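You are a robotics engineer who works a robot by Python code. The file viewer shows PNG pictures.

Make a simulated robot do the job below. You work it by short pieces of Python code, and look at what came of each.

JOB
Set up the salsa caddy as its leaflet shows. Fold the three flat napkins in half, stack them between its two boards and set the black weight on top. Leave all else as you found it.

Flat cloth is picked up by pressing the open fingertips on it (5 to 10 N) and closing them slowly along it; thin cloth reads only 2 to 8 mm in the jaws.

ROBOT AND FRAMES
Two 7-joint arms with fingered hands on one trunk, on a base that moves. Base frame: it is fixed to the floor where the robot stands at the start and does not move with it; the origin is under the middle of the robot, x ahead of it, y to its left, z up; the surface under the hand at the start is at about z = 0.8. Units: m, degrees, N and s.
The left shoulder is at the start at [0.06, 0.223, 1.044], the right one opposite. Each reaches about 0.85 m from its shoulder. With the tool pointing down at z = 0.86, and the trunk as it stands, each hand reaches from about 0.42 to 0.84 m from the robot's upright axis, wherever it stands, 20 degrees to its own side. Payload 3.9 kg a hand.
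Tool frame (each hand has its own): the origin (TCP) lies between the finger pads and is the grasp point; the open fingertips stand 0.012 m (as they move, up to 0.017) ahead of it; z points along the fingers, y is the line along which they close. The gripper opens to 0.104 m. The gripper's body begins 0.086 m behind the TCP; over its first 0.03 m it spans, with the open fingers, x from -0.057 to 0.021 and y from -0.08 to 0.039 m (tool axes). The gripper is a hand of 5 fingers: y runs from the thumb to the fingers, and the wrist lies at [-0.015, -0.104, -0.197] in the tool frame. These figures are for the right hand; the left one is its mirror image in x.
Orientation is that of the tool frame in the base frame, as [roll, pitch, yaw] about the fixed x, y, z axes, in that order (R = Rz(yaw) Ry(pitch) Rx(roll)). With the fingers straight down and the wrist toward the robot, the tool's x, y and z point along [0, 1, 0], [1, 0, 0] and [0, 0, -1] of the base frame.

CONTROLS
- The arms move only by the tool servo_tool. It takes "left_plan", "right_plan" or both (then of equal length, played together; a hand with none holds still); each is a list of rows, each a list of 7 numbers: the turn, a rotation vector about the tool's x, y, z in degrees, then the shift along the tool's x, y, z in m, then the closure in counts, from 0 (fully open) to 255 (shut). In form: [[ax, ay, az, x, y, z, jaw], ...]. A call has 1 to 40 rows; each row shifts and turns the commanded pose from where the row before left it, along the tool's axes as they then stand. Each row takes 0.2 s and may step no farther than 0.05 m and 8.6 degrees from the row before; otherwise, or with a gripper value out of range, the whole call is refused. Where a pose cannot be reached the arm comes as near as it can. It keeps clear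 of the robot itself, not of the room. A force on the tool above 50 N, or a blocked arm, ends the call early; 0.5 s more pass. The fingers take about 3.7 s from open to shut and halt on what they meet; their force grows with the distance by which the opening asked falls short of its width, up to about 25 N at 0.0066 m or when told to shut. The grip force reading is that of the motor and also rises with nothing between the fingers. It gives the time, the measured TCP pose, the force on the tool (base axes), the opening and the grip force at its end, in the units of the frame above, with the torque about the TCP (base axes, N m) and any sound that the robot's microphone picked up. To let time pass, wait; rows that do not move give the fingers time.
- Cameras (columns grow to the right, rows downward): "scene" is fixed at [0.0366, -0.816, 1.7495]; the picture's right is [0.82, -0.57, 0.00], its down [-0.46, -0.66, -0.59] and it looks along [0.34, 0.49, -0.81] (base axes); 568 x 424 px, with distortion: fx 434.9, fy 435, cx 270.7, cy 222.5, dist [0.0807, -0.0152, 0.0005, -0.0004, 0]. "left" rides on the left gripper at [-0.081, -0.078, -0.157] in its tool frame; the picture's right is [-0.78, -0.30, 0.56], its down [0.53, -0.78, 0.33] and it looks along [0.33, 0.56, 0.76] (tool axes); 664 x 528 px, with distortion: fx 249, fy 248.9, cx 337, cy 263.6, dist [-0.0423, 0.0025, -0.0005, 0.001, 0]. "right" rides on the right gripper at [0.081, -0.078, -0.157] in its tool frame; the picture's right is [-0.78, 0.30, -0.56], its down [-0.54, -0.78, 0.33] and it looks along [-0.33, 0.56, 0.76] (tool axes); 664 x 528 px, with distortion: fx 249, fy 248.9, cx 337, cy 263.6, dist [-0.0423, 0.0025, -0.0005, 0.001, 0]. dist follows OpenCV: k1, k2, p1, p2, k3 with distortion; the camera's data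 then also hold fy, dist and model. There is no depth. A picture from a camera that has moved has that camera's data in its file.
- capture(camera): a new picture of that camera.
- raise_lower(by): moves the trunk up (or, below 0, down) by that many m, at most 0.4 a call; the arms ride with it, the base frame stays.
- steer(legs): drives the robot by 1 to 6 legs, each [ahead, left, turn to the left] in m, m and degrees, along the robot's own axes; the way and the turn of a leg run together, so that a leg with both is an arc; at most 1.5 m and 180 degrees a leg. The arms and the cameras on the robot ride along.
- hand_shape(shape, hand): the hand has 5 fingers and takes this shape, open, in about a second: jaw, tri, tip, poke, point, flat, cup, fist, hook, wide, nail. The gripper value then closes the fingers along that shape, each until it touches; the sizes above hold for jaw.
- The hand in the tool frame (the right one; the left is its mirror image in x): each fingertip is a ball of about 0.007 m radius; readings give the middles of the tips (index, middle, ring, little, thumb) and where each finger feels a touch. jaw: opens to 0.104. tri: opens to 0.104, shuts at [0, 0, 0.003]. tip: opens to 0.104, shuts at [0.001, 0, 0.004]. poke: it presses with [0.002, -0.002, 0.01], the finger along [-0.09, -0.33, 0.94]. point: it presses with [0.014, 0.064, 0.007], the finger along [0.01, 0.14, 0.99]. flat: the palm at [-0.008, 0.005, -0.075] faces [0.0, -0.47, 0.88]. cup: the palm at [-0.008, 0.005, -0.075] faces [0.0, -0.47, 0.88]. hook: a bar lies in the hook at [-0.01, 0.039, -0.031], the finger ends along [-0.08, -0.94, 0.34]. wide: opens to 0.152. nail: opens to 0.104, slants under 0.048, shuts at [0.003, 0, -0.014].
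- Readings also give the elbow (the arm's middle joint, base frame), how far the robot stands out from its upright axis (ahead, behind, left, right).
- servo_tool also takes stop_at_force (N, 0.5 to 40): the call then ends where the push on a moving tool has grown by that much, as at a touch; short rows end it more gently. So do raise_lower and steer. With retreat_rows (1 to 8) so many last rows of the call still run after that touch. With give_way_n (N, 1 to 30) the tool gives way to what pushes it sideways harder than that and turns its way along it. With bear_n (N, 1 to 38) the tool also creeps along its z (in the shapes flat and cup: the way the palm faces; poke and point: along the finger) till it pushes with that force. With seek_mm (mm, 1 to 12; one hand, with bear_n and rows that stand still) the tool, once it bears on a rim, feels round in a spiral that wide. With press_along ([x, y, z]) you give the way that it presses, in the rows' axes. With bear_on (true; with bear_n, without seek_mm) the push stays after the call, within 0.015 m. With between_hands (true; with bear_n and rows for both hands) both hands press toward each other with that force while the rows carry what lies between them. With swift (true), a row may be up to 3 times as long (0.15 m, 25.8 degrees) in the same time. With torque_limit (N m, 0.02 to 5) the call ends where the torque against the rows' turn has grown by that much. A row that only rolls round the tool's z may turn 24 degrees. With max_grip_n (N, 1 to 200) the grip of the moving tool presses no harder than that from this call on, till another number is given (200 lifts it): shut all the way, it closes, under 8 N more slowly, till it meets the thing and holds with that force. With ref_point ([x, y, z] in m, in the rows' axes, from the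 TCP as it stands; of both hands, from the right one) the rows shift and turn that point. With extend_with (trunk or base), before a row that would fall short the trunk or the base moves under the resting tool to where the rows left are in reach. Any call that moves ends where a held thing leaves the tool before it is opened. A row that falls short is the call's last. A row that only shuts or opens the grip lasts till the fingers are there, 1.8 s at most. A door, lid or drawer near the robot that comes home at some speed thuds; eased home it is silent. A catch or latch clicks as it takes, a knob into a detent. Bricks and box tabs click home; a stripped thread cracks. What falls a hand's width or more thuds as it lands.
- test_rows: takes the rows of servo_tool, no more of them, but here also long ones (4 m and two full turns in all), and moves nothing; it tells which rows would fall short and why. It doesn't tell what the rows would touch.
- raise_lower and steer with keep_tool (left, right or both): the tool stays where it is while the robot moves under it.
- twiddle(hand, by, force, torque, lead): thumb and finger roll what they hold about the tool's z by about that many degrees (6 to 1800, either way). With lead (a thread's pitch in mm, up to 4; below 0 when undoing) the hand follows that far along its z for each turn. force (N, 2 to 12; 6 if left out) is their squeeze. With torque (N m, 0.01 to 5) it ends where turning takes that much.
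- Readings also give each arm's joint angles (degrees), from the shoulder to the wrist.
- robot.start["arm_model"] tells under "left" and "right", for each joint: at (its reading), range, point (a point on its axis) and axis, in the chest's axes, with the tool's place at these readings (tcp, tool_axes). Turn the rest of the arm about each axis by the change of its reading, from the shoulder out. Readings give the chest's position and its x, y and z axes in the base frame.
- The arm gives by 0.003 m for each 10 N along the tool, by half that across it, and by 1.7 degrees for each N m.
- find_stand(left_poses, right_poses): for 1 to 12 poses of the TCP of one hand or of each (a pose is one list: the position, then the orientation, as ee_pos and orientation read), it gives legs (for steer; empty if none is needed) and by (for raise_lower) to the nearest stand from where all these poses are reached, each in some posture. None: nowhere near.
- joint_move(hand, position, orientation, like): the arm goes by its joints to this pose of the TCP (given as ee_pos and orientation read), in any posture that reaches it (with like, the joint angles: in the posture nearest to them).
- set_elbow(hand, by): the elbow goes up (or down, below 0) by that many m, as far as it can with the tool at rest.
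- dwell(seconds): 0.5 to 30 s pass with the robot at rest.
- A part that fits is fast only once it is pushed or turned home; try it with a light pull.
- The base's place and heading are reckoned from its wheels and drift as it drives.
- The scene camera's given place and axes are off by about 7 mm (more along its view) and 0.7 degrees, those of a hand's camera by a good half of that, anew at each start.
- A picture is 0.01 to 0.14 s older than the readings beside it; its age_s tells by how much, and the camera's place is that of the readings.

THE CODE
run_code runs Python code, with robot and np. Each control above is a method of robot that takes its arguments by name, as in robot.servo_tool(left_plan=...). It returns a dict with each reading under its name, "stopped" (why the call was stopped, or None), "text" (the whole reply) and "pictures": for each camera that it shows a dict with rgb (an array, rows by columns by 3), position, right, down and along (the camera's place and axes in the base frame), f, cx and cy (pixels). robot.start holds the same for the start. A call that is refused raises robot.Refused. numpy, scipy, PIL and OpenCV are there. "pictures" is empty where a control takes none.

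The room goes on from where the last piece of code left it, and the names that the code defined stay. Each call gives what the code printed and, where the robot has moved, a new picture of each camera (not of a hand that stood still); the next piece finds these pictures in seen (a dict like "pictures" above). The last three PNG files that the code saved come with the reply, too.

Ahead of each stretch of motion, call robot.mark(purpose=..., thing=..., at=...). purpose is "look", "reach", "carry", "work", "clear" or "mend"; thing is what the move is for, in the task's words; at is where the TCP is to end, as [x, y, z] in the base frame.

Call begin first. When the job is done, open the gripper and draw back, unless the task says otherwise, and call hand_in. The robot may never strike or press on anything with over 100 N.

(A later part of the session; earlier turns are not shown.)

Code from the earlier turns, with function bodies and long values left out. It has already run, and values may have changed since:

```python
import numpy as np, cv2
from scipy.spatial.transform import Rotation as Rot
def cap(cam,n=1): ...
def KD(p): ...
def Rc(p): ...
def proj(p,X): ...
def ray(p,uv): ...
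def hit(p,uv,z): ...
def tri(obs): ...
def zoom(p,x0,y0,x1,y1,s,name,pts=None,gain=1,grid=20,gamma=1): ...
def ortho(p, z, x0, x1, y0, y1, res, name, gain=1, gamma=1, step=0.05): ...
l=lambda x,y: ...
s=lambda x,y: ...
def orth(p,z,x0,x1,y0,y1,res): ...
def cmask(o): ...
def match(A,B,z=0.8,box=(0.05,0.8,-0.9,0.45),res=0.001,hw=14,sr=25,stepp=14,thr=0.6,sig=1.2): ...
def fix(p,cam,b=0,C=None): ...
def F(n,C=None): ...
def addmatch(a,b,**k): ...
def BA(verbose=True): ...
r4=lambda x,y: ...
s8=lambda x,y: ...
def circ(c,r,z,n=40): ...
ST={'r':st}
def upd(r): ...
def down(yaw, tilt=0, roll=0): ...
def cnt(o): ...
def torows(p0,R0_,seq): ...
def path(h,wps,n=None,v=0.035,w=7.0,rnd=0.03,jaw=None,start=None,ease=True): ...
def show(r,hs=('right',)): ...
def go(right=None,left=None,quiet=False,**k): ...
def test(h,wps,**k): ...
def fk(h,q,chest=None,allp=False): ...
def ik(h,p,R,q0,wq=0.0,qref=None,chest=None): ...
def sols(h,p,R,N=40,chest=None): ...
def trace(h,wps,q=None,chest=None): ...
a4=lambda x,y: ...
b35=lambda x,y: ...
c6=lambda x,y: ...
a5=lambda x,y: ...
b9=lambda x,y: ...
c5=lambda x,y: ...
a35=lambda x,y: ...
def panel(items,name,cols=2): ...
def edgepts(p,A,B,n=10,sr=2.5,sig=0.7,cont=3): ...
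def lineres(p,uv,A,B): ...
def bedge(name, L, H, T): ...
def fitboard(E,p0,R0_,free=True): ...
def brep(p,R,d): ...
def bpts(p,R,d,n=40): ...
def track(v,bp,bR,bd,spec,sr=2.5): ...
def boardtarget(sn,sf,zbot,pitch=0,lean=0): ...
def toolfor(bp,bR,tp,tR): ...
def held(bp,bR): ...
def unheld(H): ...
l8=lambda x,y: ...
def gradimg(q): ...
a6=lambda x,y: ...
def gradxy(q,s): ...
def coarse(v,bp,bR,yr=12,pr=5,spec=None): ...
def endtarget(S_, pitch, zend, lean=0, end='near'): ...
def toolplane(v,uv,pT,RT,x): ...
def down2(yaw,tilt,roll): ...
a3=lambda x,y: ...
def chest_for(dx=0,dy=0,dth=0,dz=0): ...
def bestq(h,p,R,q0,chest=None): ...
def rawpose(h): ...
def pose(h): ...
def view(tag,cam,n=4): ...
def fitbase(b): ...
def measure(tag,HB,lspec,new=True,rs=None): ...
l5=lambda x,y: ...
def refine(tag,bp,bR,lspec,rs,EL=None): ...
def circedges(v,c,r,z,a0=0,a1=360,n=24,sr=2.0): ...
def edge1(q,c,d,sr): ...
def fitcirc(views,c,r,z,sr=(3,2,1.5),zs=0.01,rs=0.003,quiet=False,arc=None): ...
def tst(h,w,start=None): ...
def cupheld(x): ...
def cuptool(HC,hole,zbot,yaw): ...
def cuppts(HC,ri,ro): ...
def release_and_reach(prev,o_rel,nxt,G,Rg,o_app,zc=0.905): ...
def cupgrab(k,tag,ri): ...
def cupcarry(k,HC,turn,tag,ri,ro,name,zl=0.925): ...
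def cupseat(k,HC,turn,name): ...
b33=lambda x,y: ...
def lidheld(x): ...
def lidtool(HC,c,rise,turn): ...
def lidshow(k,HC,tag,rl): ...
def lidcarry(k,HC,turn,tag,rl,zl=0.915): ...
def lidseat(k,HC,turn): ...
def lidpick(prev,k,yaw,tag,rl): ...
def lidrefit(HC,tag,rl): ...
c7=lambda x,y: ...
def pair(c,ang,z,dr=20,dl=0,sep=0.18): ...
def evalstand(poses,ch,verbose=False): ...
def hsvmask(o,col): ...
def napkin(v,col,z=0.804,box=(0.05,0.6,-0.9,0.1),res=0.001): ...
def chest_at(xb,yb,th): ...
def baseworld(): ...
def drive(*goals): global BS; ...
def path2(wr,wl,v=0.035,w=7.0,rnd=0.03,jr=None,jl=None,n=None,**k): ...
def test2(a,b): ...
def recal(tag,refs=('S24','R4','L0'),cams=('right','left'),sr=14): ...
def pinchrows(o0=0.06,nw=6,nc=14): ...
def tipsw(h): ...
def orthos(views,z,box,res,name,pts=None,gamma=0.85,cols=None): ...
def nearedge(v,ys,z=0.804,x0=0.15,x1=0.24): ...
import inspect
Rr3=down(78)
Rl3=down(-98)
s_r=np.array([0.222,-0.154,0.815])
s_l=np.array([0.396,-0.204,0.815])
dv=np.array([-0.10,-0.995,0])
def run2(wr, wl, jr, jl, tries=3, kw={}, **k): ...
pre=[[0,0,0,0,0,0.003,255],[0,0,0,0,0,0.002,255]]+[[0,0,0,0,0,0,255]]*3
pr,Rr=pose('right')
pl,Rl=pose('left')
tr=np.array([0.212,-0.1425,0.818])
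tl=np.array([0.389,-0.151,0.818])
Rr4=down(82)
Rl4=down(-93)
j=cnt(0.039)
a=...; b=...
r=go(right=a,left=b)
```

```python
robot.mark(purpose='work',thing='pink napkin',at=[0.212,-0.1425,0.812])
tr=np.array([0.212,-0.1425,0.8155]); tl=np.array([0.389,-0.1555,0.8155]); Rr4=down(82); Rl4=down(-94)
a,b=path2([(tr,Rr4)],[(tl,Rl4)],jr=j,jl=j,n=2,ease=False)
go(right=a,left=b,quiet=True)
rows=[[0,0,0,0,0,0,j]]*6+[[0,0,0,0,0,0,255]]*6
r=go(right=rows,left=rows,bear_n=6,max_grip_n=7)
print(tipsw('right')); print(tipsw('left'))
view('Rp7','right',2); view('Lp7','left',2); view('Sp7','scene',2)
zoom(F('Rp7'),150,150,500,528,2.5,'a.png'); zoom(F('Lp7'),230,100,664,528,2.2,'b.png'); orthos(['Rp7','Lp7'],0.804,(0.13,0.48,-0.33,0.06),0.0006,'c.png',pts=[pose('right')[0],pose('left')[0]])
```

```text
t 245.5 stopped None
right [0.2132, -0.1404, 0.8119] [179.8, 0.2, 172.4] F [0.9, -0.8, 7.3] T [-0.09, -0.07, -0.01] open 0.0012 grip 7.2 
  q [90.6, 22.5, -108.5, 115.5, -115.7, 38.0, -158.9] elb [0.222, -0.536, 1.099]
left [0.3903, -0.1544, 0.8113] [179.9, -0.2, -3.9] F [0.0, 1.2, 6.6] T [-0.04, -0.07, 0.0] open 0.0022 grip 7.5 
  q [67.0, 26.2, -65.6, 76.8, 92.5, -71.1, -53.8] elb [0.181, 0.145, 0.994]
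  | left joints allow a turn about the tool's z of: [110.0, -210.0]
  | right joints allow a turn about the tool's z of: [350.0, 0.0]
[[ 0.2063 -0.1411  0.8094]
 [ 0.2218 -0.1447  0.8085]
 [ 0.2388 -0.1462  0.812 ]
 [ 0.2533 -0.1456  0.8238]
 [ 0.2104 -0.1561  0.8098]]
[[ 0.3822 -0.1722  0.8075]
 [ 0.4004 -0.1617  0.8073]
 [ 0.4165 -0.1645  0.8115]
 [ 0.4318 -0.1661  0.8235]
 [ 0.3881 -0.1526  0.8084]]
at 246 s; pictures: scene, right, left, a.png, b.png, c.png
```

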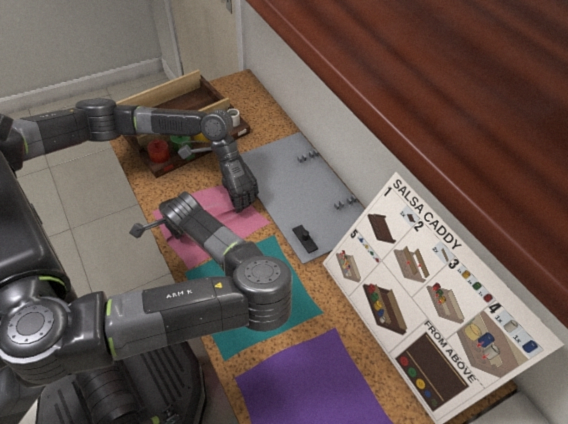

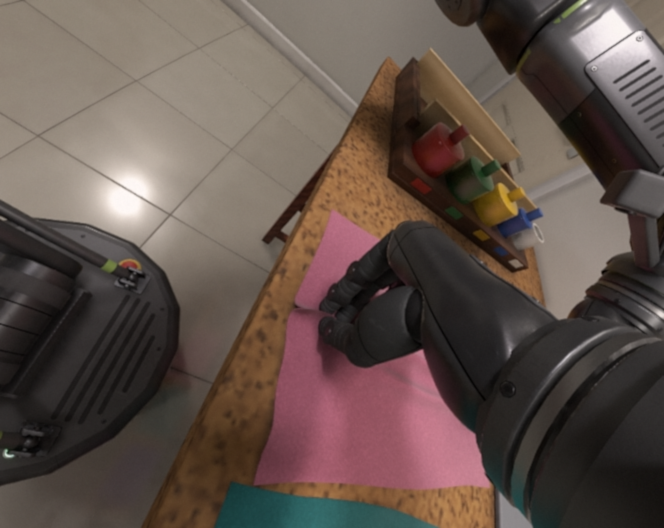

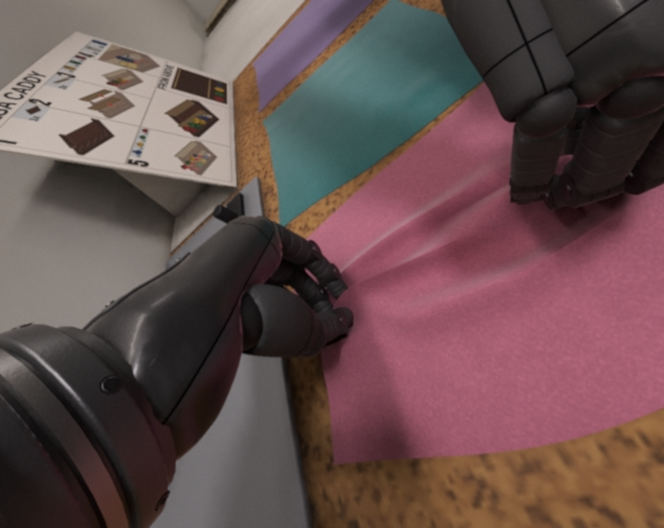

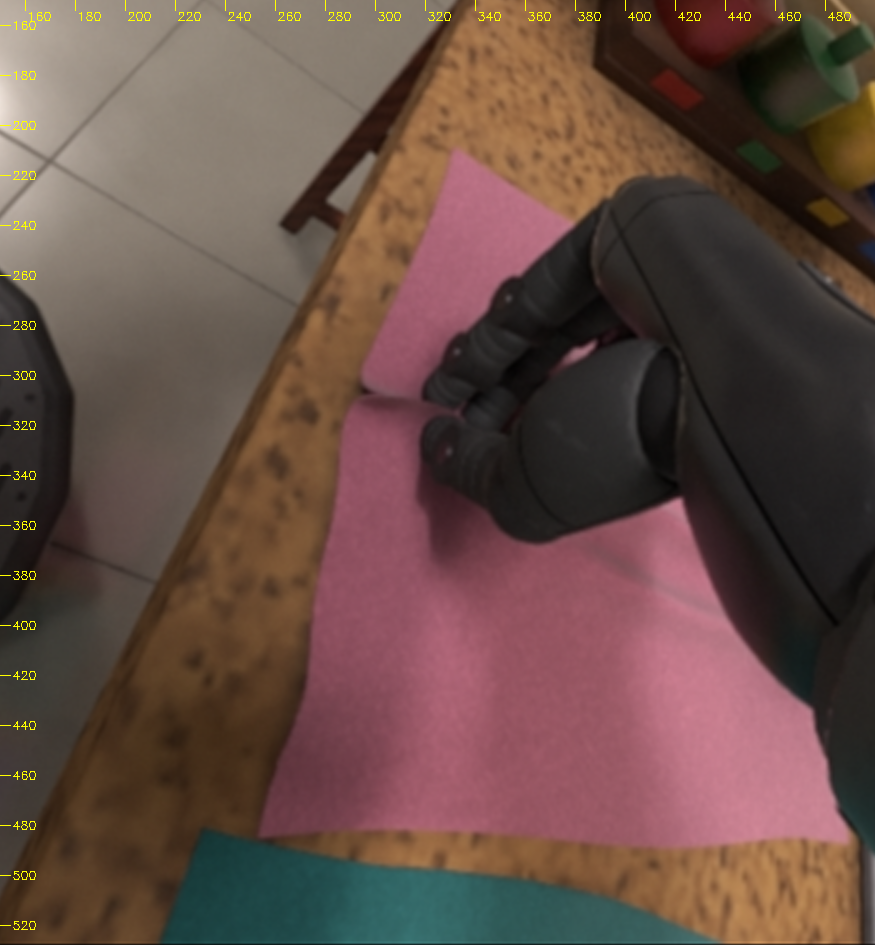

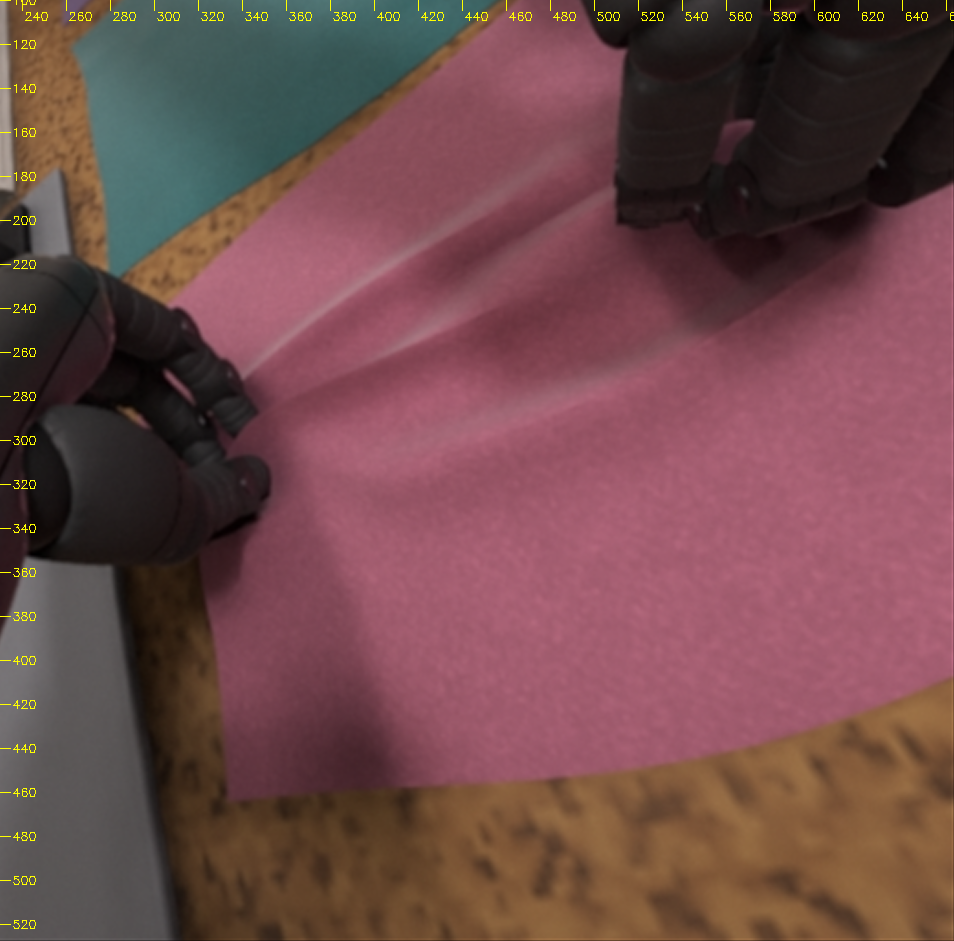

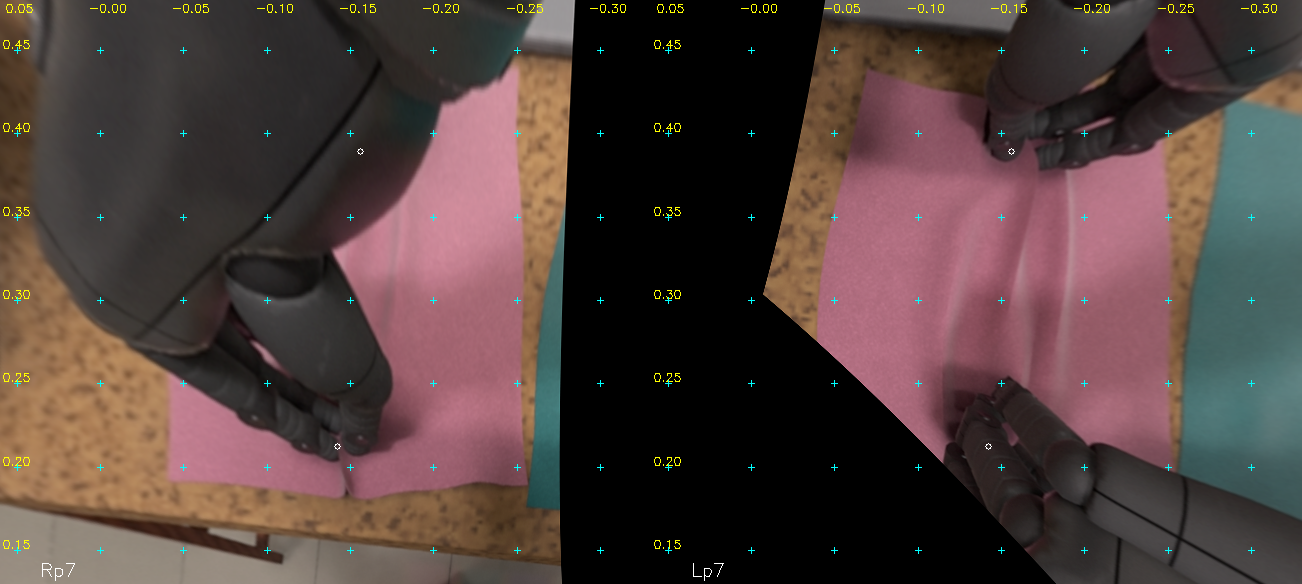

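```python
robot.mark(purpose='carry',thing='pink napkin',at=[0.212,-0.12,1.0])
pr,Rr=pose('right'); pl,Rl=pose('left')
up=np.array([0,0,0.14]); 
a,b=path2([(pr+up,Rr)],[(pl+up,Rl)],v=0.016,jr=255,jl=255)
print(len(a))
r=go(right=a,left=b)
view('Rp8','right',2); view('Lp8','left',2); view('Sp8','scene',2)
zoom(F('Sp8'),100,100,320,280,4,'c.png')
```

```text
12
t 248.4 stopped None
right [0.2125, -0.1418, 0.9483] [179.9, 0.0, 172.4] F [-0.1, 0.3, -0.8] T [0.01, -0.04, -0.03] open 0.0 grip 6.6 
  q [105.5, 25.0, -97.3, 120.0, -92.5, 46.7, -163.8] elb [0.213, -0.549, 1.182]
left [0.3899, -0.1542, 0.9476] [-179.9, 0.1, -3.9] F [-0.5, -0.2, 0.0] T [0.03, -0.05, 0.01] open 0.0015 grip 7.1 
  q [79.4, 26.8, -61.5, 81.1, 98.4, -81.9, -43.7] elb [0.202, 0.1491, 1.057]
  | left joints allow a turn about the tool's z of: [110.0, -220.0]
  | right joints allow a turn about the tool's z of: [360.0, 0.0]
at 250 s; pictures: scene, right, left, c.png
```

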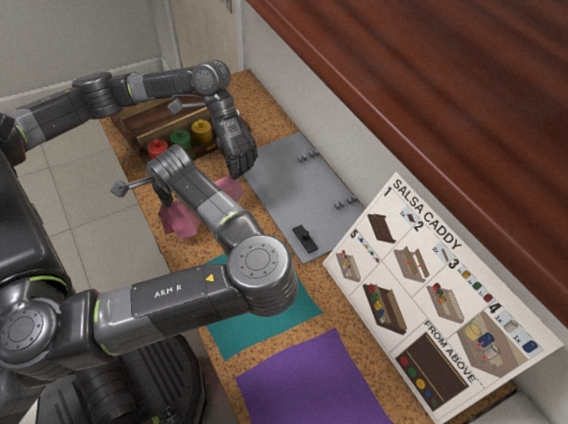

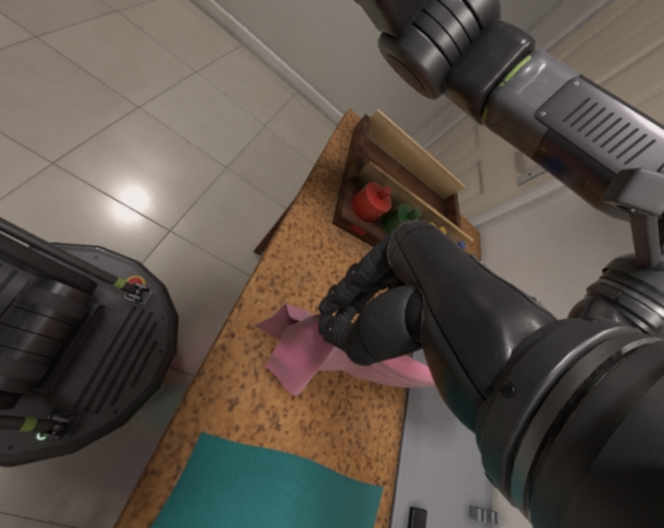

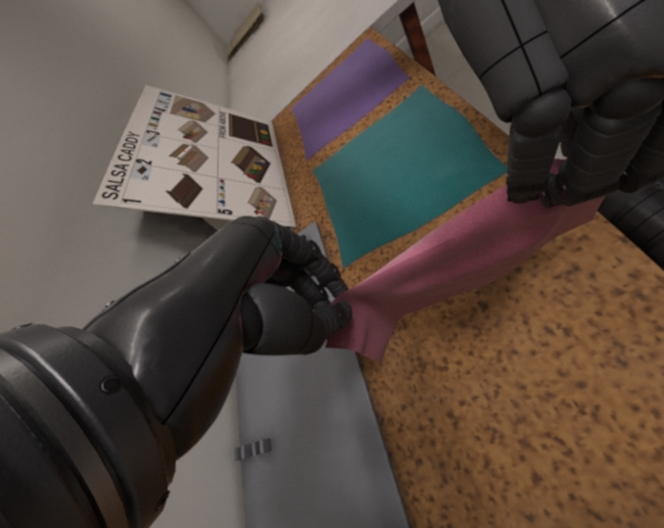

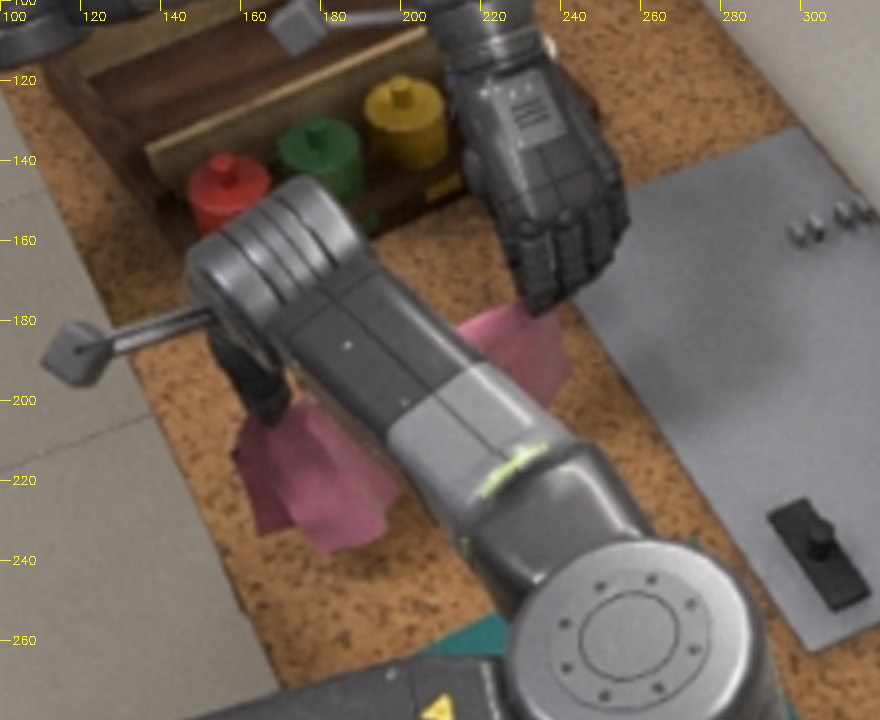

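```python
view('Rp8','right',4); view('Lp8','left',4)
zoom(F('Rp8'),230,260,460,430,4.5,'a.png',gamma=0.8); zoom(F('Lp8'),290,130,630,390,3.2,'b.png',gamma=0.8)
print(tipsw('right')); print(tipsw('left'))
```

```text
[[ 0.2055 -0.1425  0.9458]
 [ 0.2209 -0.1472  0.945 ]
 [ 0.2381 -0.1476  0.9483]
 [ 0.2527 -0.147   0.96  ]
 [ 0.209  -0.157   0.9461]]
[[ 0.3818 -0.172   0.9438]
 [ 0.3993 -0.1623  0.9423]
 [ 0.4161 -0.1643  0.9476]
 [ 0.4315 -0.1659  0.9595]
 [ 0.3867 -0.1562  0.9458]]
at 250 s; pictures: a.png, b.png
```

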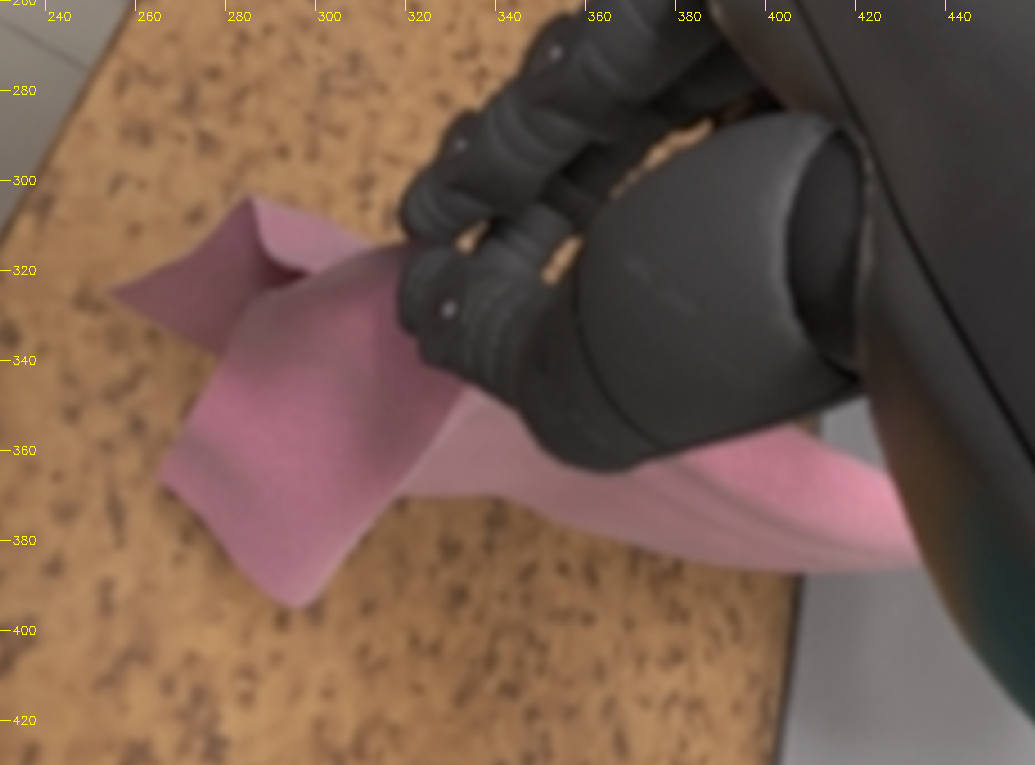

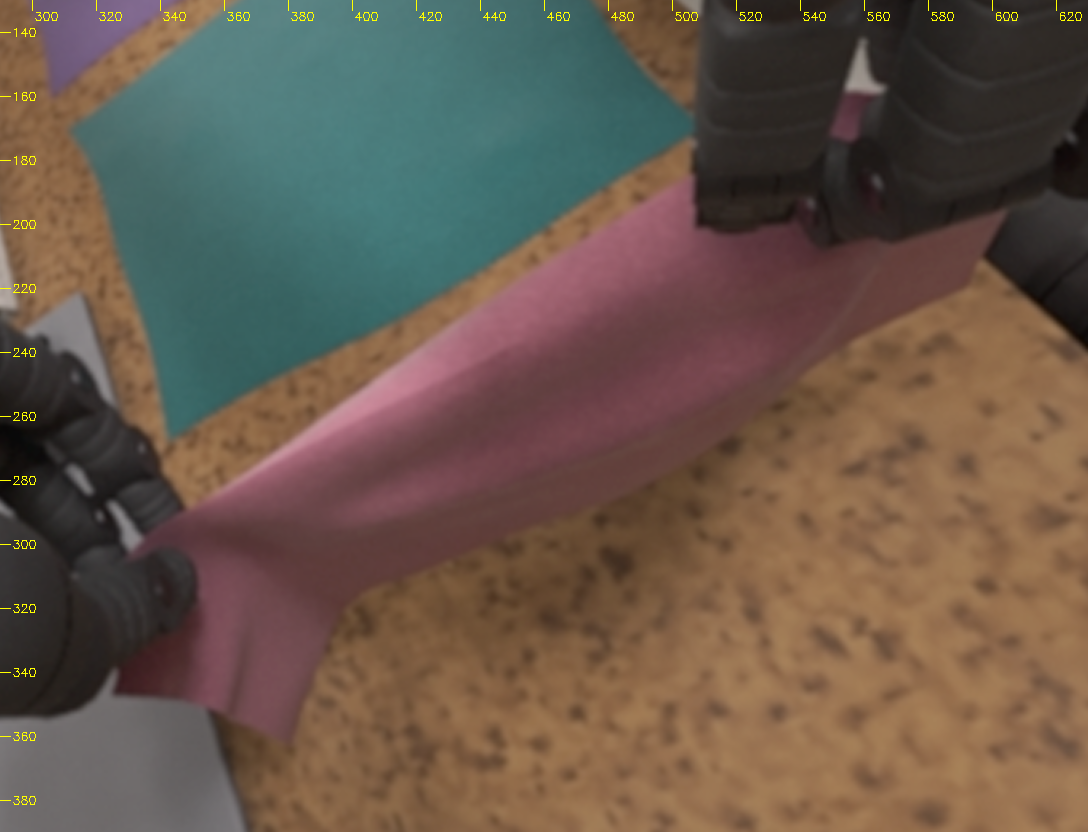

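```python
S=F('Sp8')
for uv in [(245,8),(300,68),(400,172),(560,332)]:
    print(uv,[np.round(hit(S,uv,z),3).tolist() for z in (1.29,1.35,1.42)])
QR=np.array(ST['r']['right_joint angles']); QL=np.array(ST['r']['left_joint angles'])
def cp(y,z,dr=4,dl=-0.5,xc=0.413,sep=0.178): return pair((xc,y),1.8,z,dr,dl,sep)
for st in [(-0.005,0.098,6),(-0.02,0.07,8),(-0.03,0.05,10)]:
    print(st); print(evalstand([cp(0.195,1.02),cp(0.195,0.93),cp(0.29,0.83)],chest_at(*st),True))
```

```text
(245, 8) [[0.49, -0.078, 1.29], [0.431, -0.173, 1.35], [0.362, -0.285, 1.42]]
(300, 68) [[0.465, -0.294, 1.29], [0.409, -0.361, 1.35], [0.345, -0.44, 1.42]]
(400, 172) [[0.437, -0.569, 1.29], [0.385, -0.601, 1.35], [0.324, -0.638, 1.42]]
(560, 332) [[0.41, -0.836, 1.29], [0.362, -0.833, 1.35], [0.305, -0.829, 1.42]]
(-0.005, 0.098, 6)
  R [  94.   24.  -72.  117.  -90.   70. -167.] [ 0.37 -0.2   1.13]  L [ 91.  26. -67.  76. 107. -83. -43.] [0.29 0.48 1.12]
  R [ 114.   23. -110.  119.  -90.   35. -164.] [ 0.35 -0.2   1.22]  L [ 82.  27. -69.  79. 103. -76. -47.] [0.28 0.49 1.07]
  R [ 104.    2. -118.  102. -105.   27. -151.] [ 0.37 -0.08  1.17]  L [ 72.  36. -69.  74. 103. -74. -64.] [0.24 0.53 1.03]
[(5, 32), (8, 39), (21, 41)]
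(-0.02, 0.07, 8)
  R [  96.   22.  -75.  112.  -90.   68. -167.] [ 0.36 -0.2   1.14]  L [ 93.  24. -69.  69. 110. -85. -50.] [0.27 0.45 1.13]
  R [ 111.   21. -107.  115.  -90.   38. -164.] [ 0.35 -0.2   1.21]  L [ 83.  25. -70.  72. 105. -78. -54.] [0.26 0.46 1.08]
  R [ 105.   -1. -119.   96.  -99.   25. -155.] [ 0.36 -0.08  1.17]  L [ 73.  32. -69.  65. 105. -77. -71.] [0.23 0.49 1.03]
[(5, 30), (8, 37), (17, 38)]
(-0.03, 0.05, 10)
  R [  98.   21.  -77.  109.  -90.   66. -167.] [ 0.36 -0.21  1.15]  L [ 93.  21. -68.  62. 110. -87. -55.] [0.25 0.43 1.13]
  R [ 110.   20. -107.  112.  -90.   39. -164.] [ 0.36 -0.21  1.2 ]  L [ 87.  23. -75.  65. 110. -78. -60.] [0.25 0.44 1.09]
  R [ 104.   -1. -119.   92.  -95.   25. -158.] [ 0.35 -0.08  1.17]  L [ 76.  28. -72.  56. 108. -79. -77.] [0.22 0.46 1.04]
[(5, 28), (8, 37), (14, 36)]
at 250 s; pictures: none, as the robot has not moved
```

```python
def relpose(P,st):
    # pose that, held now, becomes the world pose P once the base stands at st
    b=baseworld(); Rz=Rot.from_euler('z',b[2]-st[2],degrees=True)
    return Rz.apply(P[0]-np.r_[st[:2],0])+np.r_[b[:2],0],Rz*P[1]
STC=np.array([-0.02,0.07,7.0])
pr,Rr=pose('right'); pl,Rl=pose('left'); sep=np.linalg.norm(pl-pr); print(sep,baseworld())
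PR,PL=cp(0.192,1.02,dr=5,dl=-0.5,sep=sep)
robot.mark(purpose='carry',thing='pink napkin',at=PR[0].tolist())
wr,wl=relpose(PR,STC),relpose(PL,STC); print(wr[0],wl[0])
a,b=path2([wr],[wl],v=0.02,jr=255,jl=255); t=test2(a,b); print(t.split('\n')[0])
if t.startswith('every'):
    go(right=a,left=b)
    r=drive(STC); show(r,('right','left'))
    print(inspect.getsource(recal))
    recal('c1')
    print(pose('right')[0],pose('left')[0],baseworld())
```

```text
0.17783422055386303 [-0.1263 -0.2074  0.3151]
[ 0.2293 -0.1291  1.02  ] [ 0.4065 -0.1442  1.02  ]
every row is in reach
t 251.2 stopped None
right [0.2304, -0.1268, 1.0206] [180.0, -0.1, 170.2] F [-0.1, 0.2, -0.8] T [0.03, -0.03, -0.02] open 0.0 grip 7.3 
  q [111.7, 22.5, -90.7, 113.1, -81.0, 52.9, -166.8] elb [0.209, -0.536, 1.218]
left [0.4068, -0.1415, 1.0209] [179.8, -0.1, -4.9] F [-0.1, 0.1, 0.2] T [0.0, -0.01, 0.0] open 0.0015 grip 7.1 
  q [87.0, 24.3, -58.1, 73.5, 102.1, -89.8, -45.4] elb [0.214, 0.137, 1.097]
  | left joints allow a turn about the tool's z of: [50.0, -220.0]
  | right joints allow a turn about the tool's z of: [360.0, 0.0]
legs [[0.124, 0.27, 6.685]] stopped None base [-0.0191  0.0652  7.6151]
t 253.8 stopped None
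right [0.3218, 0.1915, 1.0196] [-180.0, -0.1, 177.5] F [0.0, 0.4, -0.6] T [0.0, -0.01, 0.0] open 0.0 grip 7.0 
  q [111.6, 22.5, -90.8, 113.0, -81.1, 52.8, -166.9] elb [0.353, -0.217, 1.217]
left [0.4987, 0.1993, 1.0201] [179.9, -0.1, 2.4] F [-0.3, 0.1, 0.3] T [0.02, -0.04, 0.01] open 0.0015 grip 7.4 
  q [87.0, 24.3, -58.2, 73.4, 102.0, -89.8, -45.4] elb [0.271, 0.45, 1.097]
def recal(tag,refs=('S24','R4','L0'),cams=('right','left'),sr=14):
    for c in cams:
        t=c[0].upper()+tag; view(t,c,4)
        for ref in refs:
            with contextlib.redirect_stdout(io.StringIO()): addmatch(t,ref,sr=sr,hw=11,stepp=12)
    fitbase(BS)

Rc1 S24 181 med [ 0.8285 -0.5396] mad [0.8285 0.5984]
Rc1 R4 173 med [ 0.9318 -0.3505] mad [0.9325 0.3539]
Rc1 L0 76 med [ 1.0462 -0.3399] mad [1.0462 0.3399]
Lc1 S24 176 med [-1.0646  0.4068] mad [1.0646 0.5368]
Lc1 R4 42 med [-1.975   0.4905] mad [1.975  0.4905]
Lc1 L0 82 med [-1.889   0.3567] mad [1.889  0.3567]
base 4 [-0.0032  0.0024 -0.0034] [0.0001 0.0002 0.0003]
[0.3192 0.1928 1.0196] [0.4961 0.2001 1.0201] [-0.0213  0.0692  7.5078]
at 255 s; pictures: scene, right, left
```

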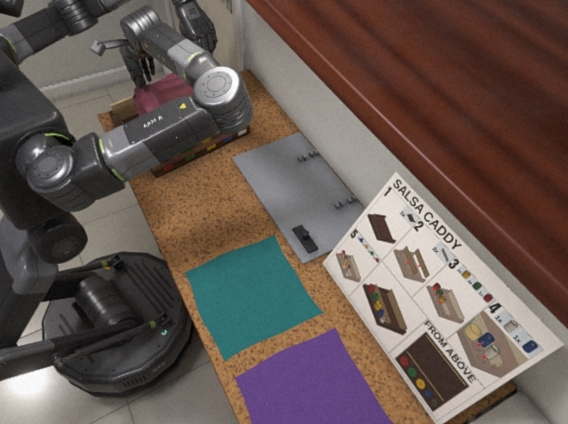

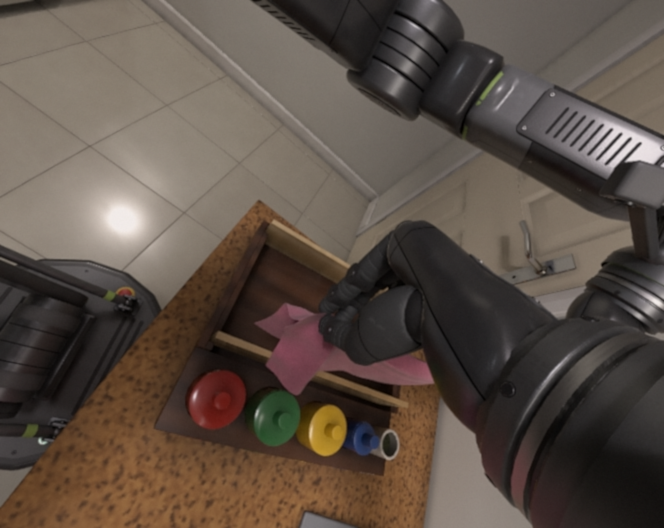

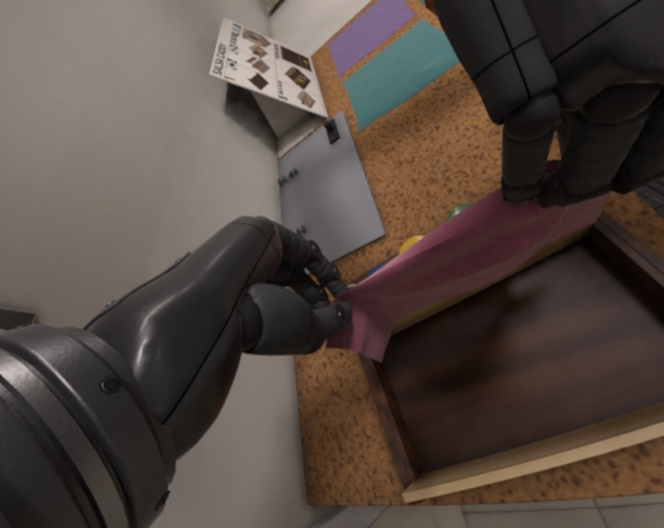

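```python
view('Sc1','scene',4)
Rv=F('Rc1'); Lv=F('Lc1')
for uv in [(296,393),(265,363),(254,324),(285,304),(320,370),(400,386)]:
    print('R',uv,[np.round(hit(Rv,uv,z),3).tolist() for z in (0.90,0.915,0.93)])
for uv in [(381,361),(327,346),(400,316),(500,285),(590,222)]:
    print('L',uv,[np.round(hit(Lv,uv,z),3).tolist() for z in (0.90,0.915,0.93)])
S8=F('Sp8'); R8=F('Rp8')
zoom(F('Sc1'),90,0,250,180,5,'c.png',gamma=0.8)
```

```text
R (296, 393) [[0.368, 0.136, 0.9], [0.361, 0.135, 0.915], [0.354, 0.134, 0.93]]
R (265, 363) [[0.321, 0.154, 0.9], [0.316, 0.152, 0.915], [0.312, 0.15, 0.93]]
R (254, 324) [[0.292, 0.187, 0.9], [0.289, 0.183, 0.915], [0.286, 0.179, 0.93]]
R (285, 304) [[0.316, 0.224, 0.9], [0.312, 0.218, 0.915], [0.308, 0.213, 0.93]]
R (320, 370) [[0.389, 0.169, 0.9], [0.381, 0.166, 0.915], [0.373, 0.164, 0.93]]
R (400, 386) [[0.526, 0.191, 0.9], [0.51, 0.187, 0.915], [0.495, 0.183, 0.93]]
L (381, 361) [[0.527, 0.222, 0.9], [0.521, 0.225, 0.915], [0.515, 0.227, 0.93]]
L (327, 346) [[0.592, 0.179, 0.9], [0.582, 0.184, 0.915], [0.573, 0.189, 0.93]]
L (400, 316) [[0.486, 0.185, 0.9], [0.482, 0.19, 0.915], [0.478, 0.195, 0.93]]
L (500, 285) [[0.382, 0.201, 0.9], [0.384, 0.205, 0.915], [0.386, 0.209, 0.93]]
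L (590, 222) [[0.291, 0.186, 0.9], [0.297, 0.19, 0.915], [0.304, 0.195, 0.93]]
at 255 s; pictures: c.png
```

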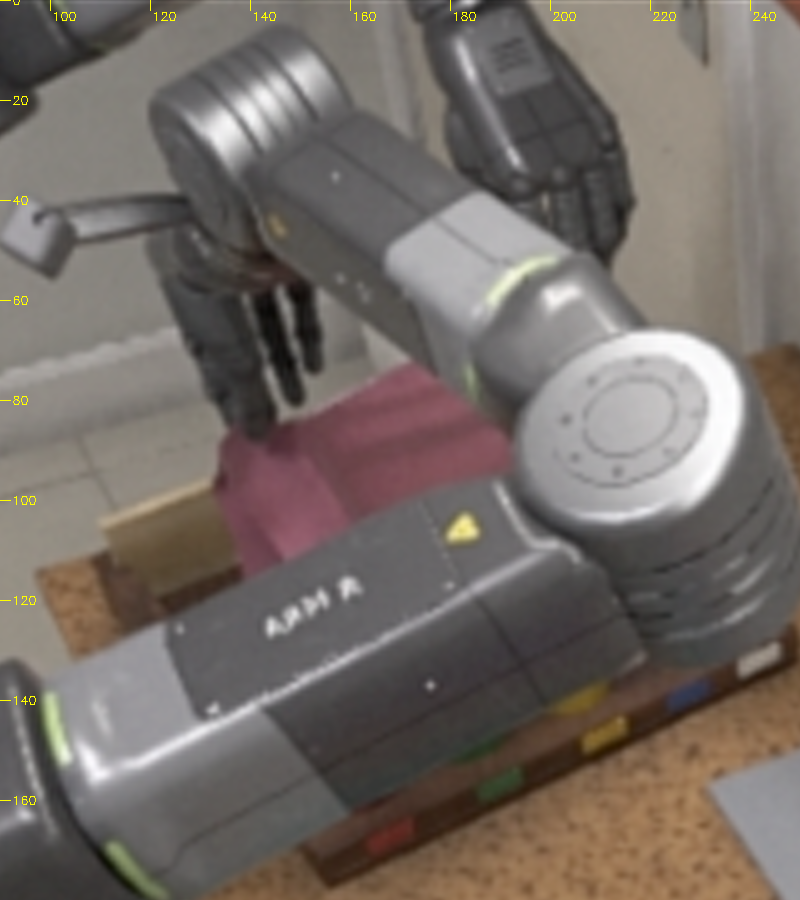

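```python
def laypath(pts,dr=5,dl=-0.5,xc=0.411):
    W=[cp(y,z,dr=dr,dl=dl,xc=xc,sep=sep) for y,z in pts]; return [w[0] for w in W],[w[1] for w in W]
pts=[(0.238,0.995),(0.238,0.965),(0.192,0.95),(0.192,0.932),(0.219,0.912),(0.241,0.894),(0.267,0.8645),(0.282,0.842),(0.2875,0.831)]
wr,wl=laypath(pts)
robot.mark(purpose='carry',thing='pink napkin',at=wr[-1][0].tolist())
a,b=path2(wr,wl,v=0.012,rnd=0.008,jr=255,jl=255); t=test2(a,b); print(len(a),t.split('\n')[0])
if t.startswith('every'):
    r=go(right=a,left=b)
    view('Rc2','right',3); view('Lc2','left',3)
    orthos(['Rc2','Lc2'],0.818,(0.23,0.60,0.10,0.40),0.0005,'a.png',pts=[pose('right')[0],pose('left')[0]])
```

```text
30 every row is in reach
t 261.7 stopped None
right [0.3242, 0.2833, 0.8317] [-180.0, -0.1, 177.1] F [0.3, 0.4, 1.4] T [0.03, -0.04, 0.0] open 0.0 grip 6.7 
  q [93.1, 4.2, -105.8, 97.3, -107.1, 39.0, -157.9] elb [0.37, -0.112, 1.113]
left [0.5021, 0.2892, 0.831] [179.8, 0.0, 1.4] F [-0.6, 0.0, 0.9] T [-0.01, -0.01, 0.0] open 0.0015 grip 6.8 
  q [68.4, 31.9, -59.2, 67.6, 97.9, -81.4, -68.8] elb [0.224, 0.483, 1.009]
  | left joints allow a turn about the tool's z of: [100.0, -230.0]
  | right joints allow a turn about the tool's z of: [120.0, 0.0]
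at 262 s; pictures: scene, right, left, a.png
```

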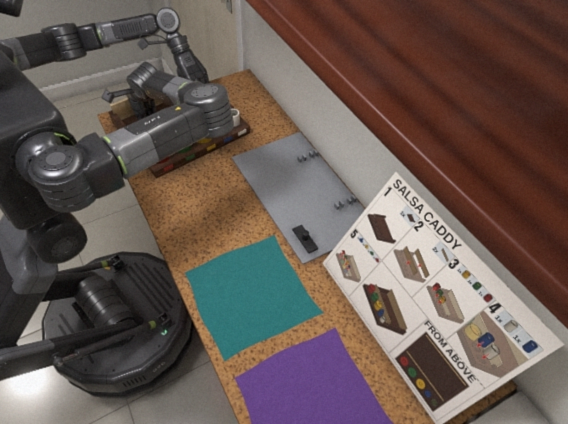

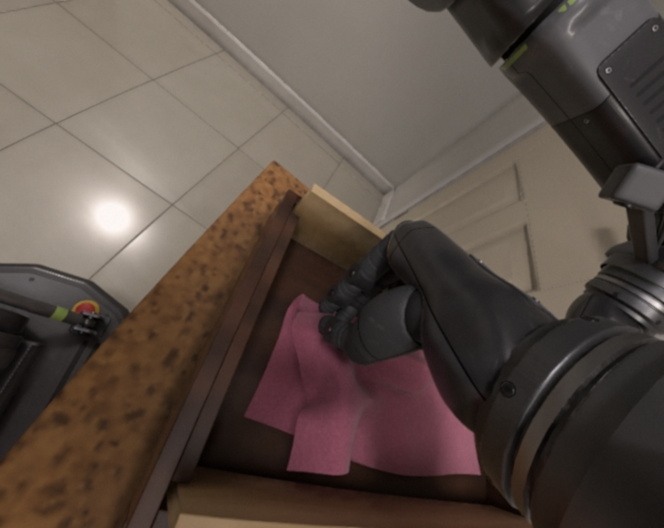

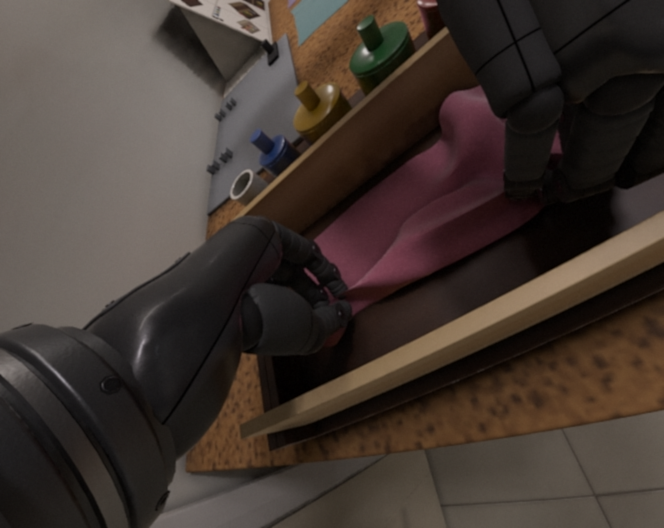

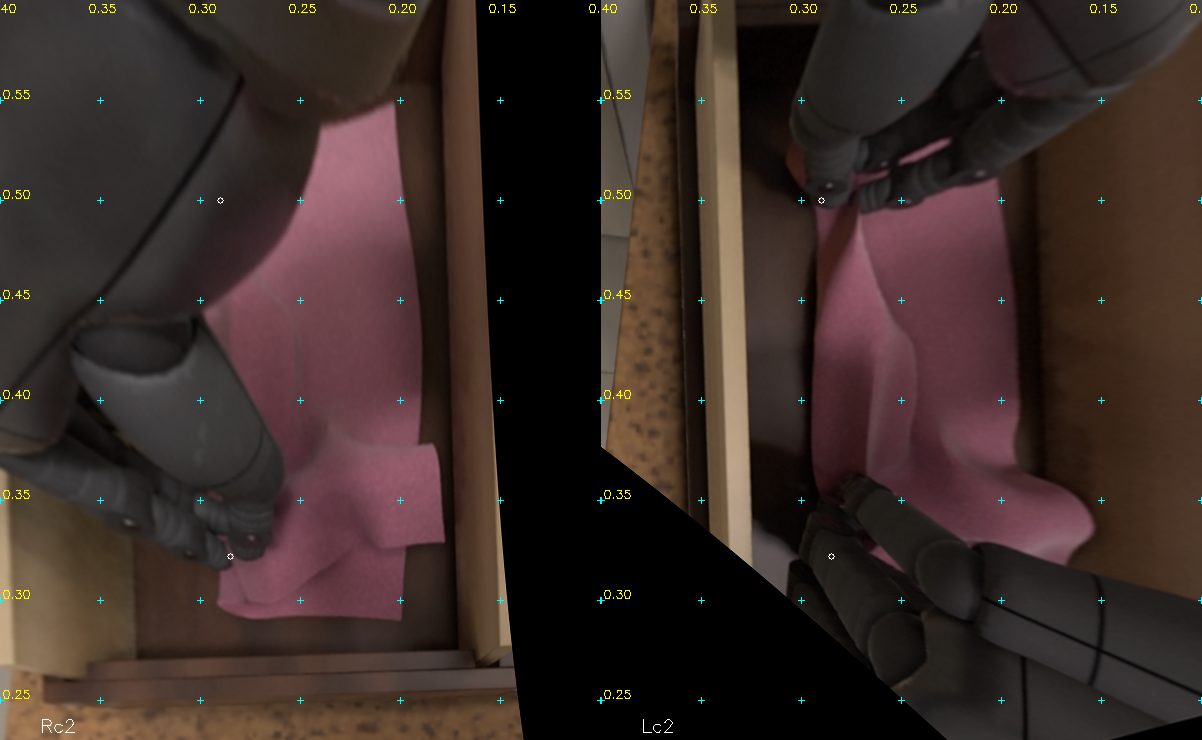

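```python
pr,Rr=pose('right'); pl,Rl=pose('left')
robot.mark(purpose='clear',thing='pink napkin',at=(pr+[0,-0.005,0.06]).tolist())
j=cnt(0.022)
pre=[[0,0,0,0,0,0,j]]
a,b=path2([(pr+[0,0,0.03],Rr),(pr+[0,-0.005,0.065],Rr)],[(pl+[0,0,0.03],Rl),(pl+[0,-0.005,0.065],Rl)],v=0.014,jr=j,jl=j)
r=go(right=pre+a,left=pre+b)
view('Rc3','right',3); view('Lc3','left',3)
orthos(['Rc3','Lc3'],0.818,(0.23,0.60,0.10,0.40),0.0005,'a.png',pts=[pose('right')[0],pose('left')[0]])
```

```text
t 265.1 stopped None
right [0.3242, 0.2778, 0.8962] [-179.9, -0.2, 177.1] F [-0.2, -0.1, -0.8] T [0.07, -0.02, -0.02] open 0.0232 grip 0.0 
  q [99.5, 6.4, -100.6, 100.7, -99.3, 43.7, -159.6] elb [0.371, -0.124, 1.151]
left [0.5022, 0.2846, 0.8961] [179.8, 0.0, 1.4] F [-0.2, -0.1, 0.1] T [0.01, -0.03, 0.0] open 0.0214 grip 0.1 
  q [74.4, 32.8, -58.7, 70.8, 100.3, -85.6, -63.0] elb [0.232, 0.489, 1.038]
  | left joints allow a turn about the tool's z of: [100.0, -230.0]
  | right joints allow a turn about the tool's z of: [120.0, 0.0]
at 265 s; pictures: scene, right, left, a.png
```

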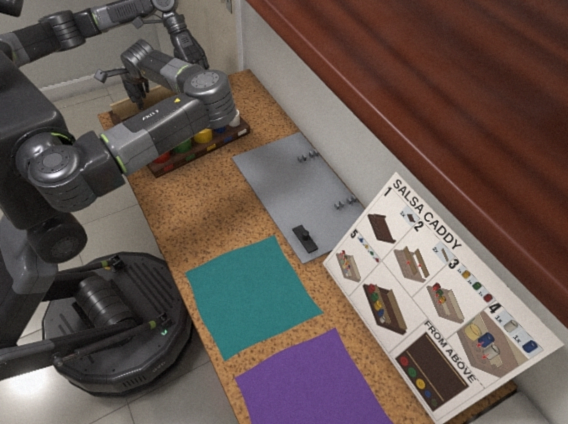

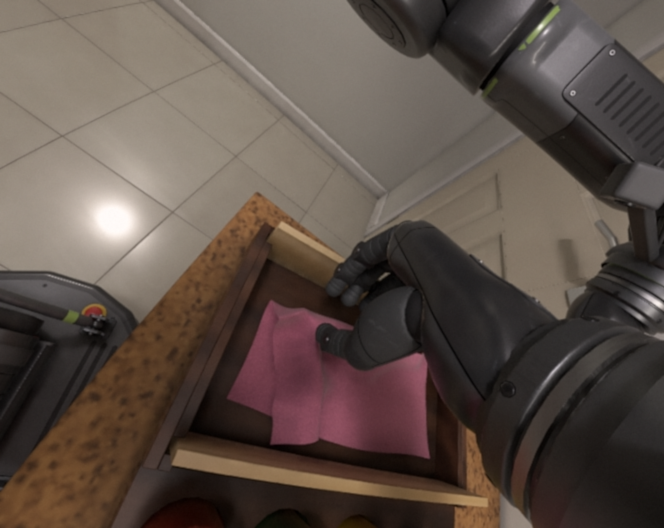

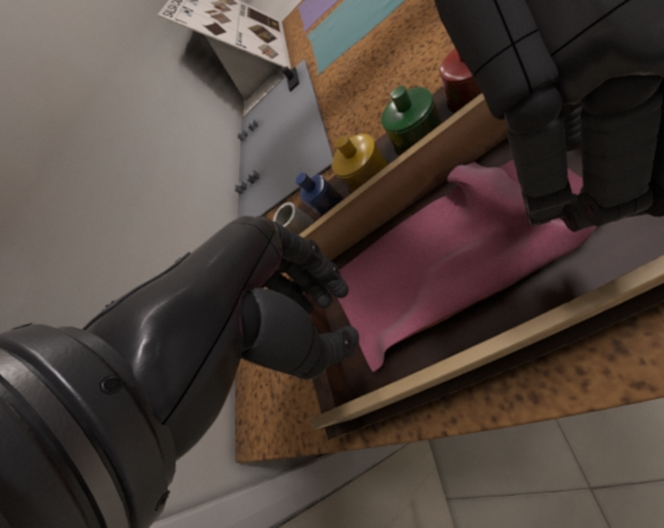

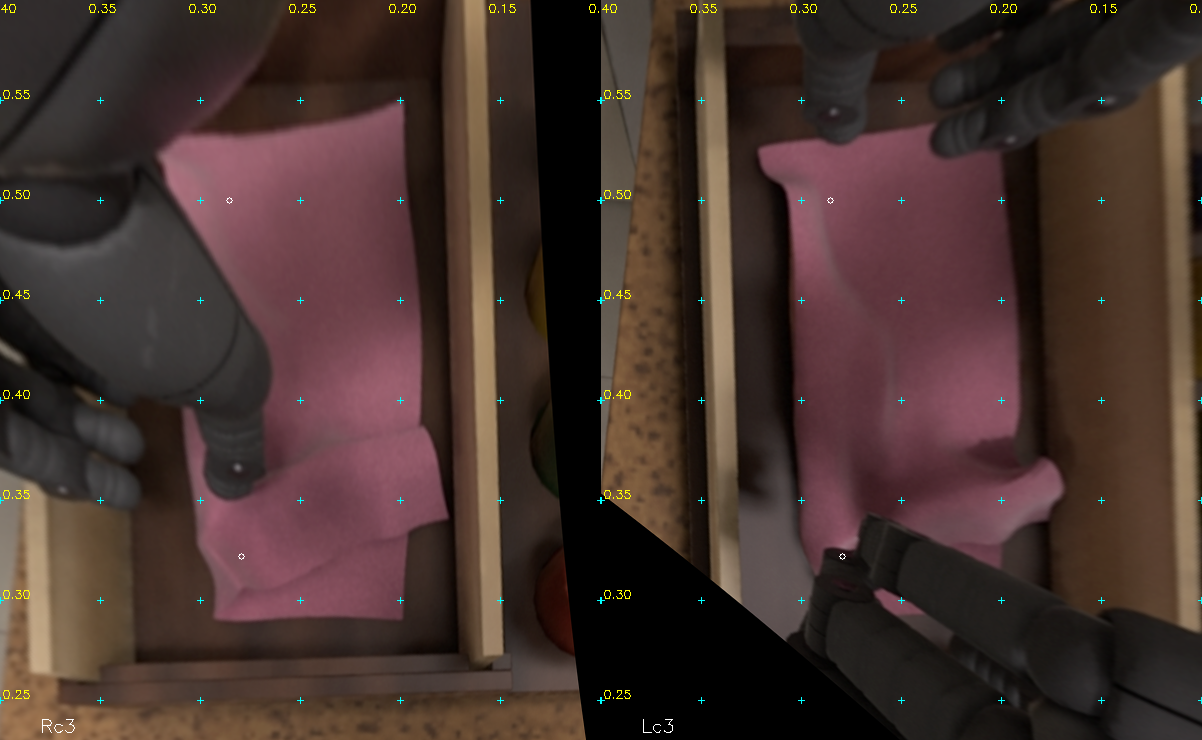

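```python
zoom(F('Rc3'),210,280,450,480,4.2,'a.png',gamma=0.7); zoom(F('Lc3'),330,130,610,390,3.6,'b.png',gamma=0.7)
sh=np.array([[0.006,0.007,0.004],[-0.011,0.007,0.004],[-0.027,0.008,0],[-0.042,0.01,-0.012],[0,-0.008,0.003]])
for rl in (-12,12): print(rl,np.round(down(80,-18,rl).apply(sh),4).tolist(), down(80,-18,rl).apply([[-0.015,-0.104,-0.197],[0,-0.052,-0.06]]))
```

```text
-12 [[-0.0041, 0.0059, -0.0071], [0.0125, 0.004, -0.0037], [0.0276, 0.0046, 0.0029], [0.0408, 0.0089, 0.0164], [-0.0009, -0.0085, -0.0003]] [[-0.0326 -0.0333  0.2184]
 [-0.0177 -0.0287  0.0719]]
12 [[-0.0056, 0.0069, -0.0047], [0.0106, 0.0029, -0.0081], [0.027, 0.0012, -0.0078], [0.0447, 0.0027, -0.0002], [-0.0021, -0.0083, -0.0003]] [[ 0.0478 -0.0494  0.2124]
 [ 0.0068 -0.033   0.0719]]
at 265 s; pictures: a.png, b.png
```

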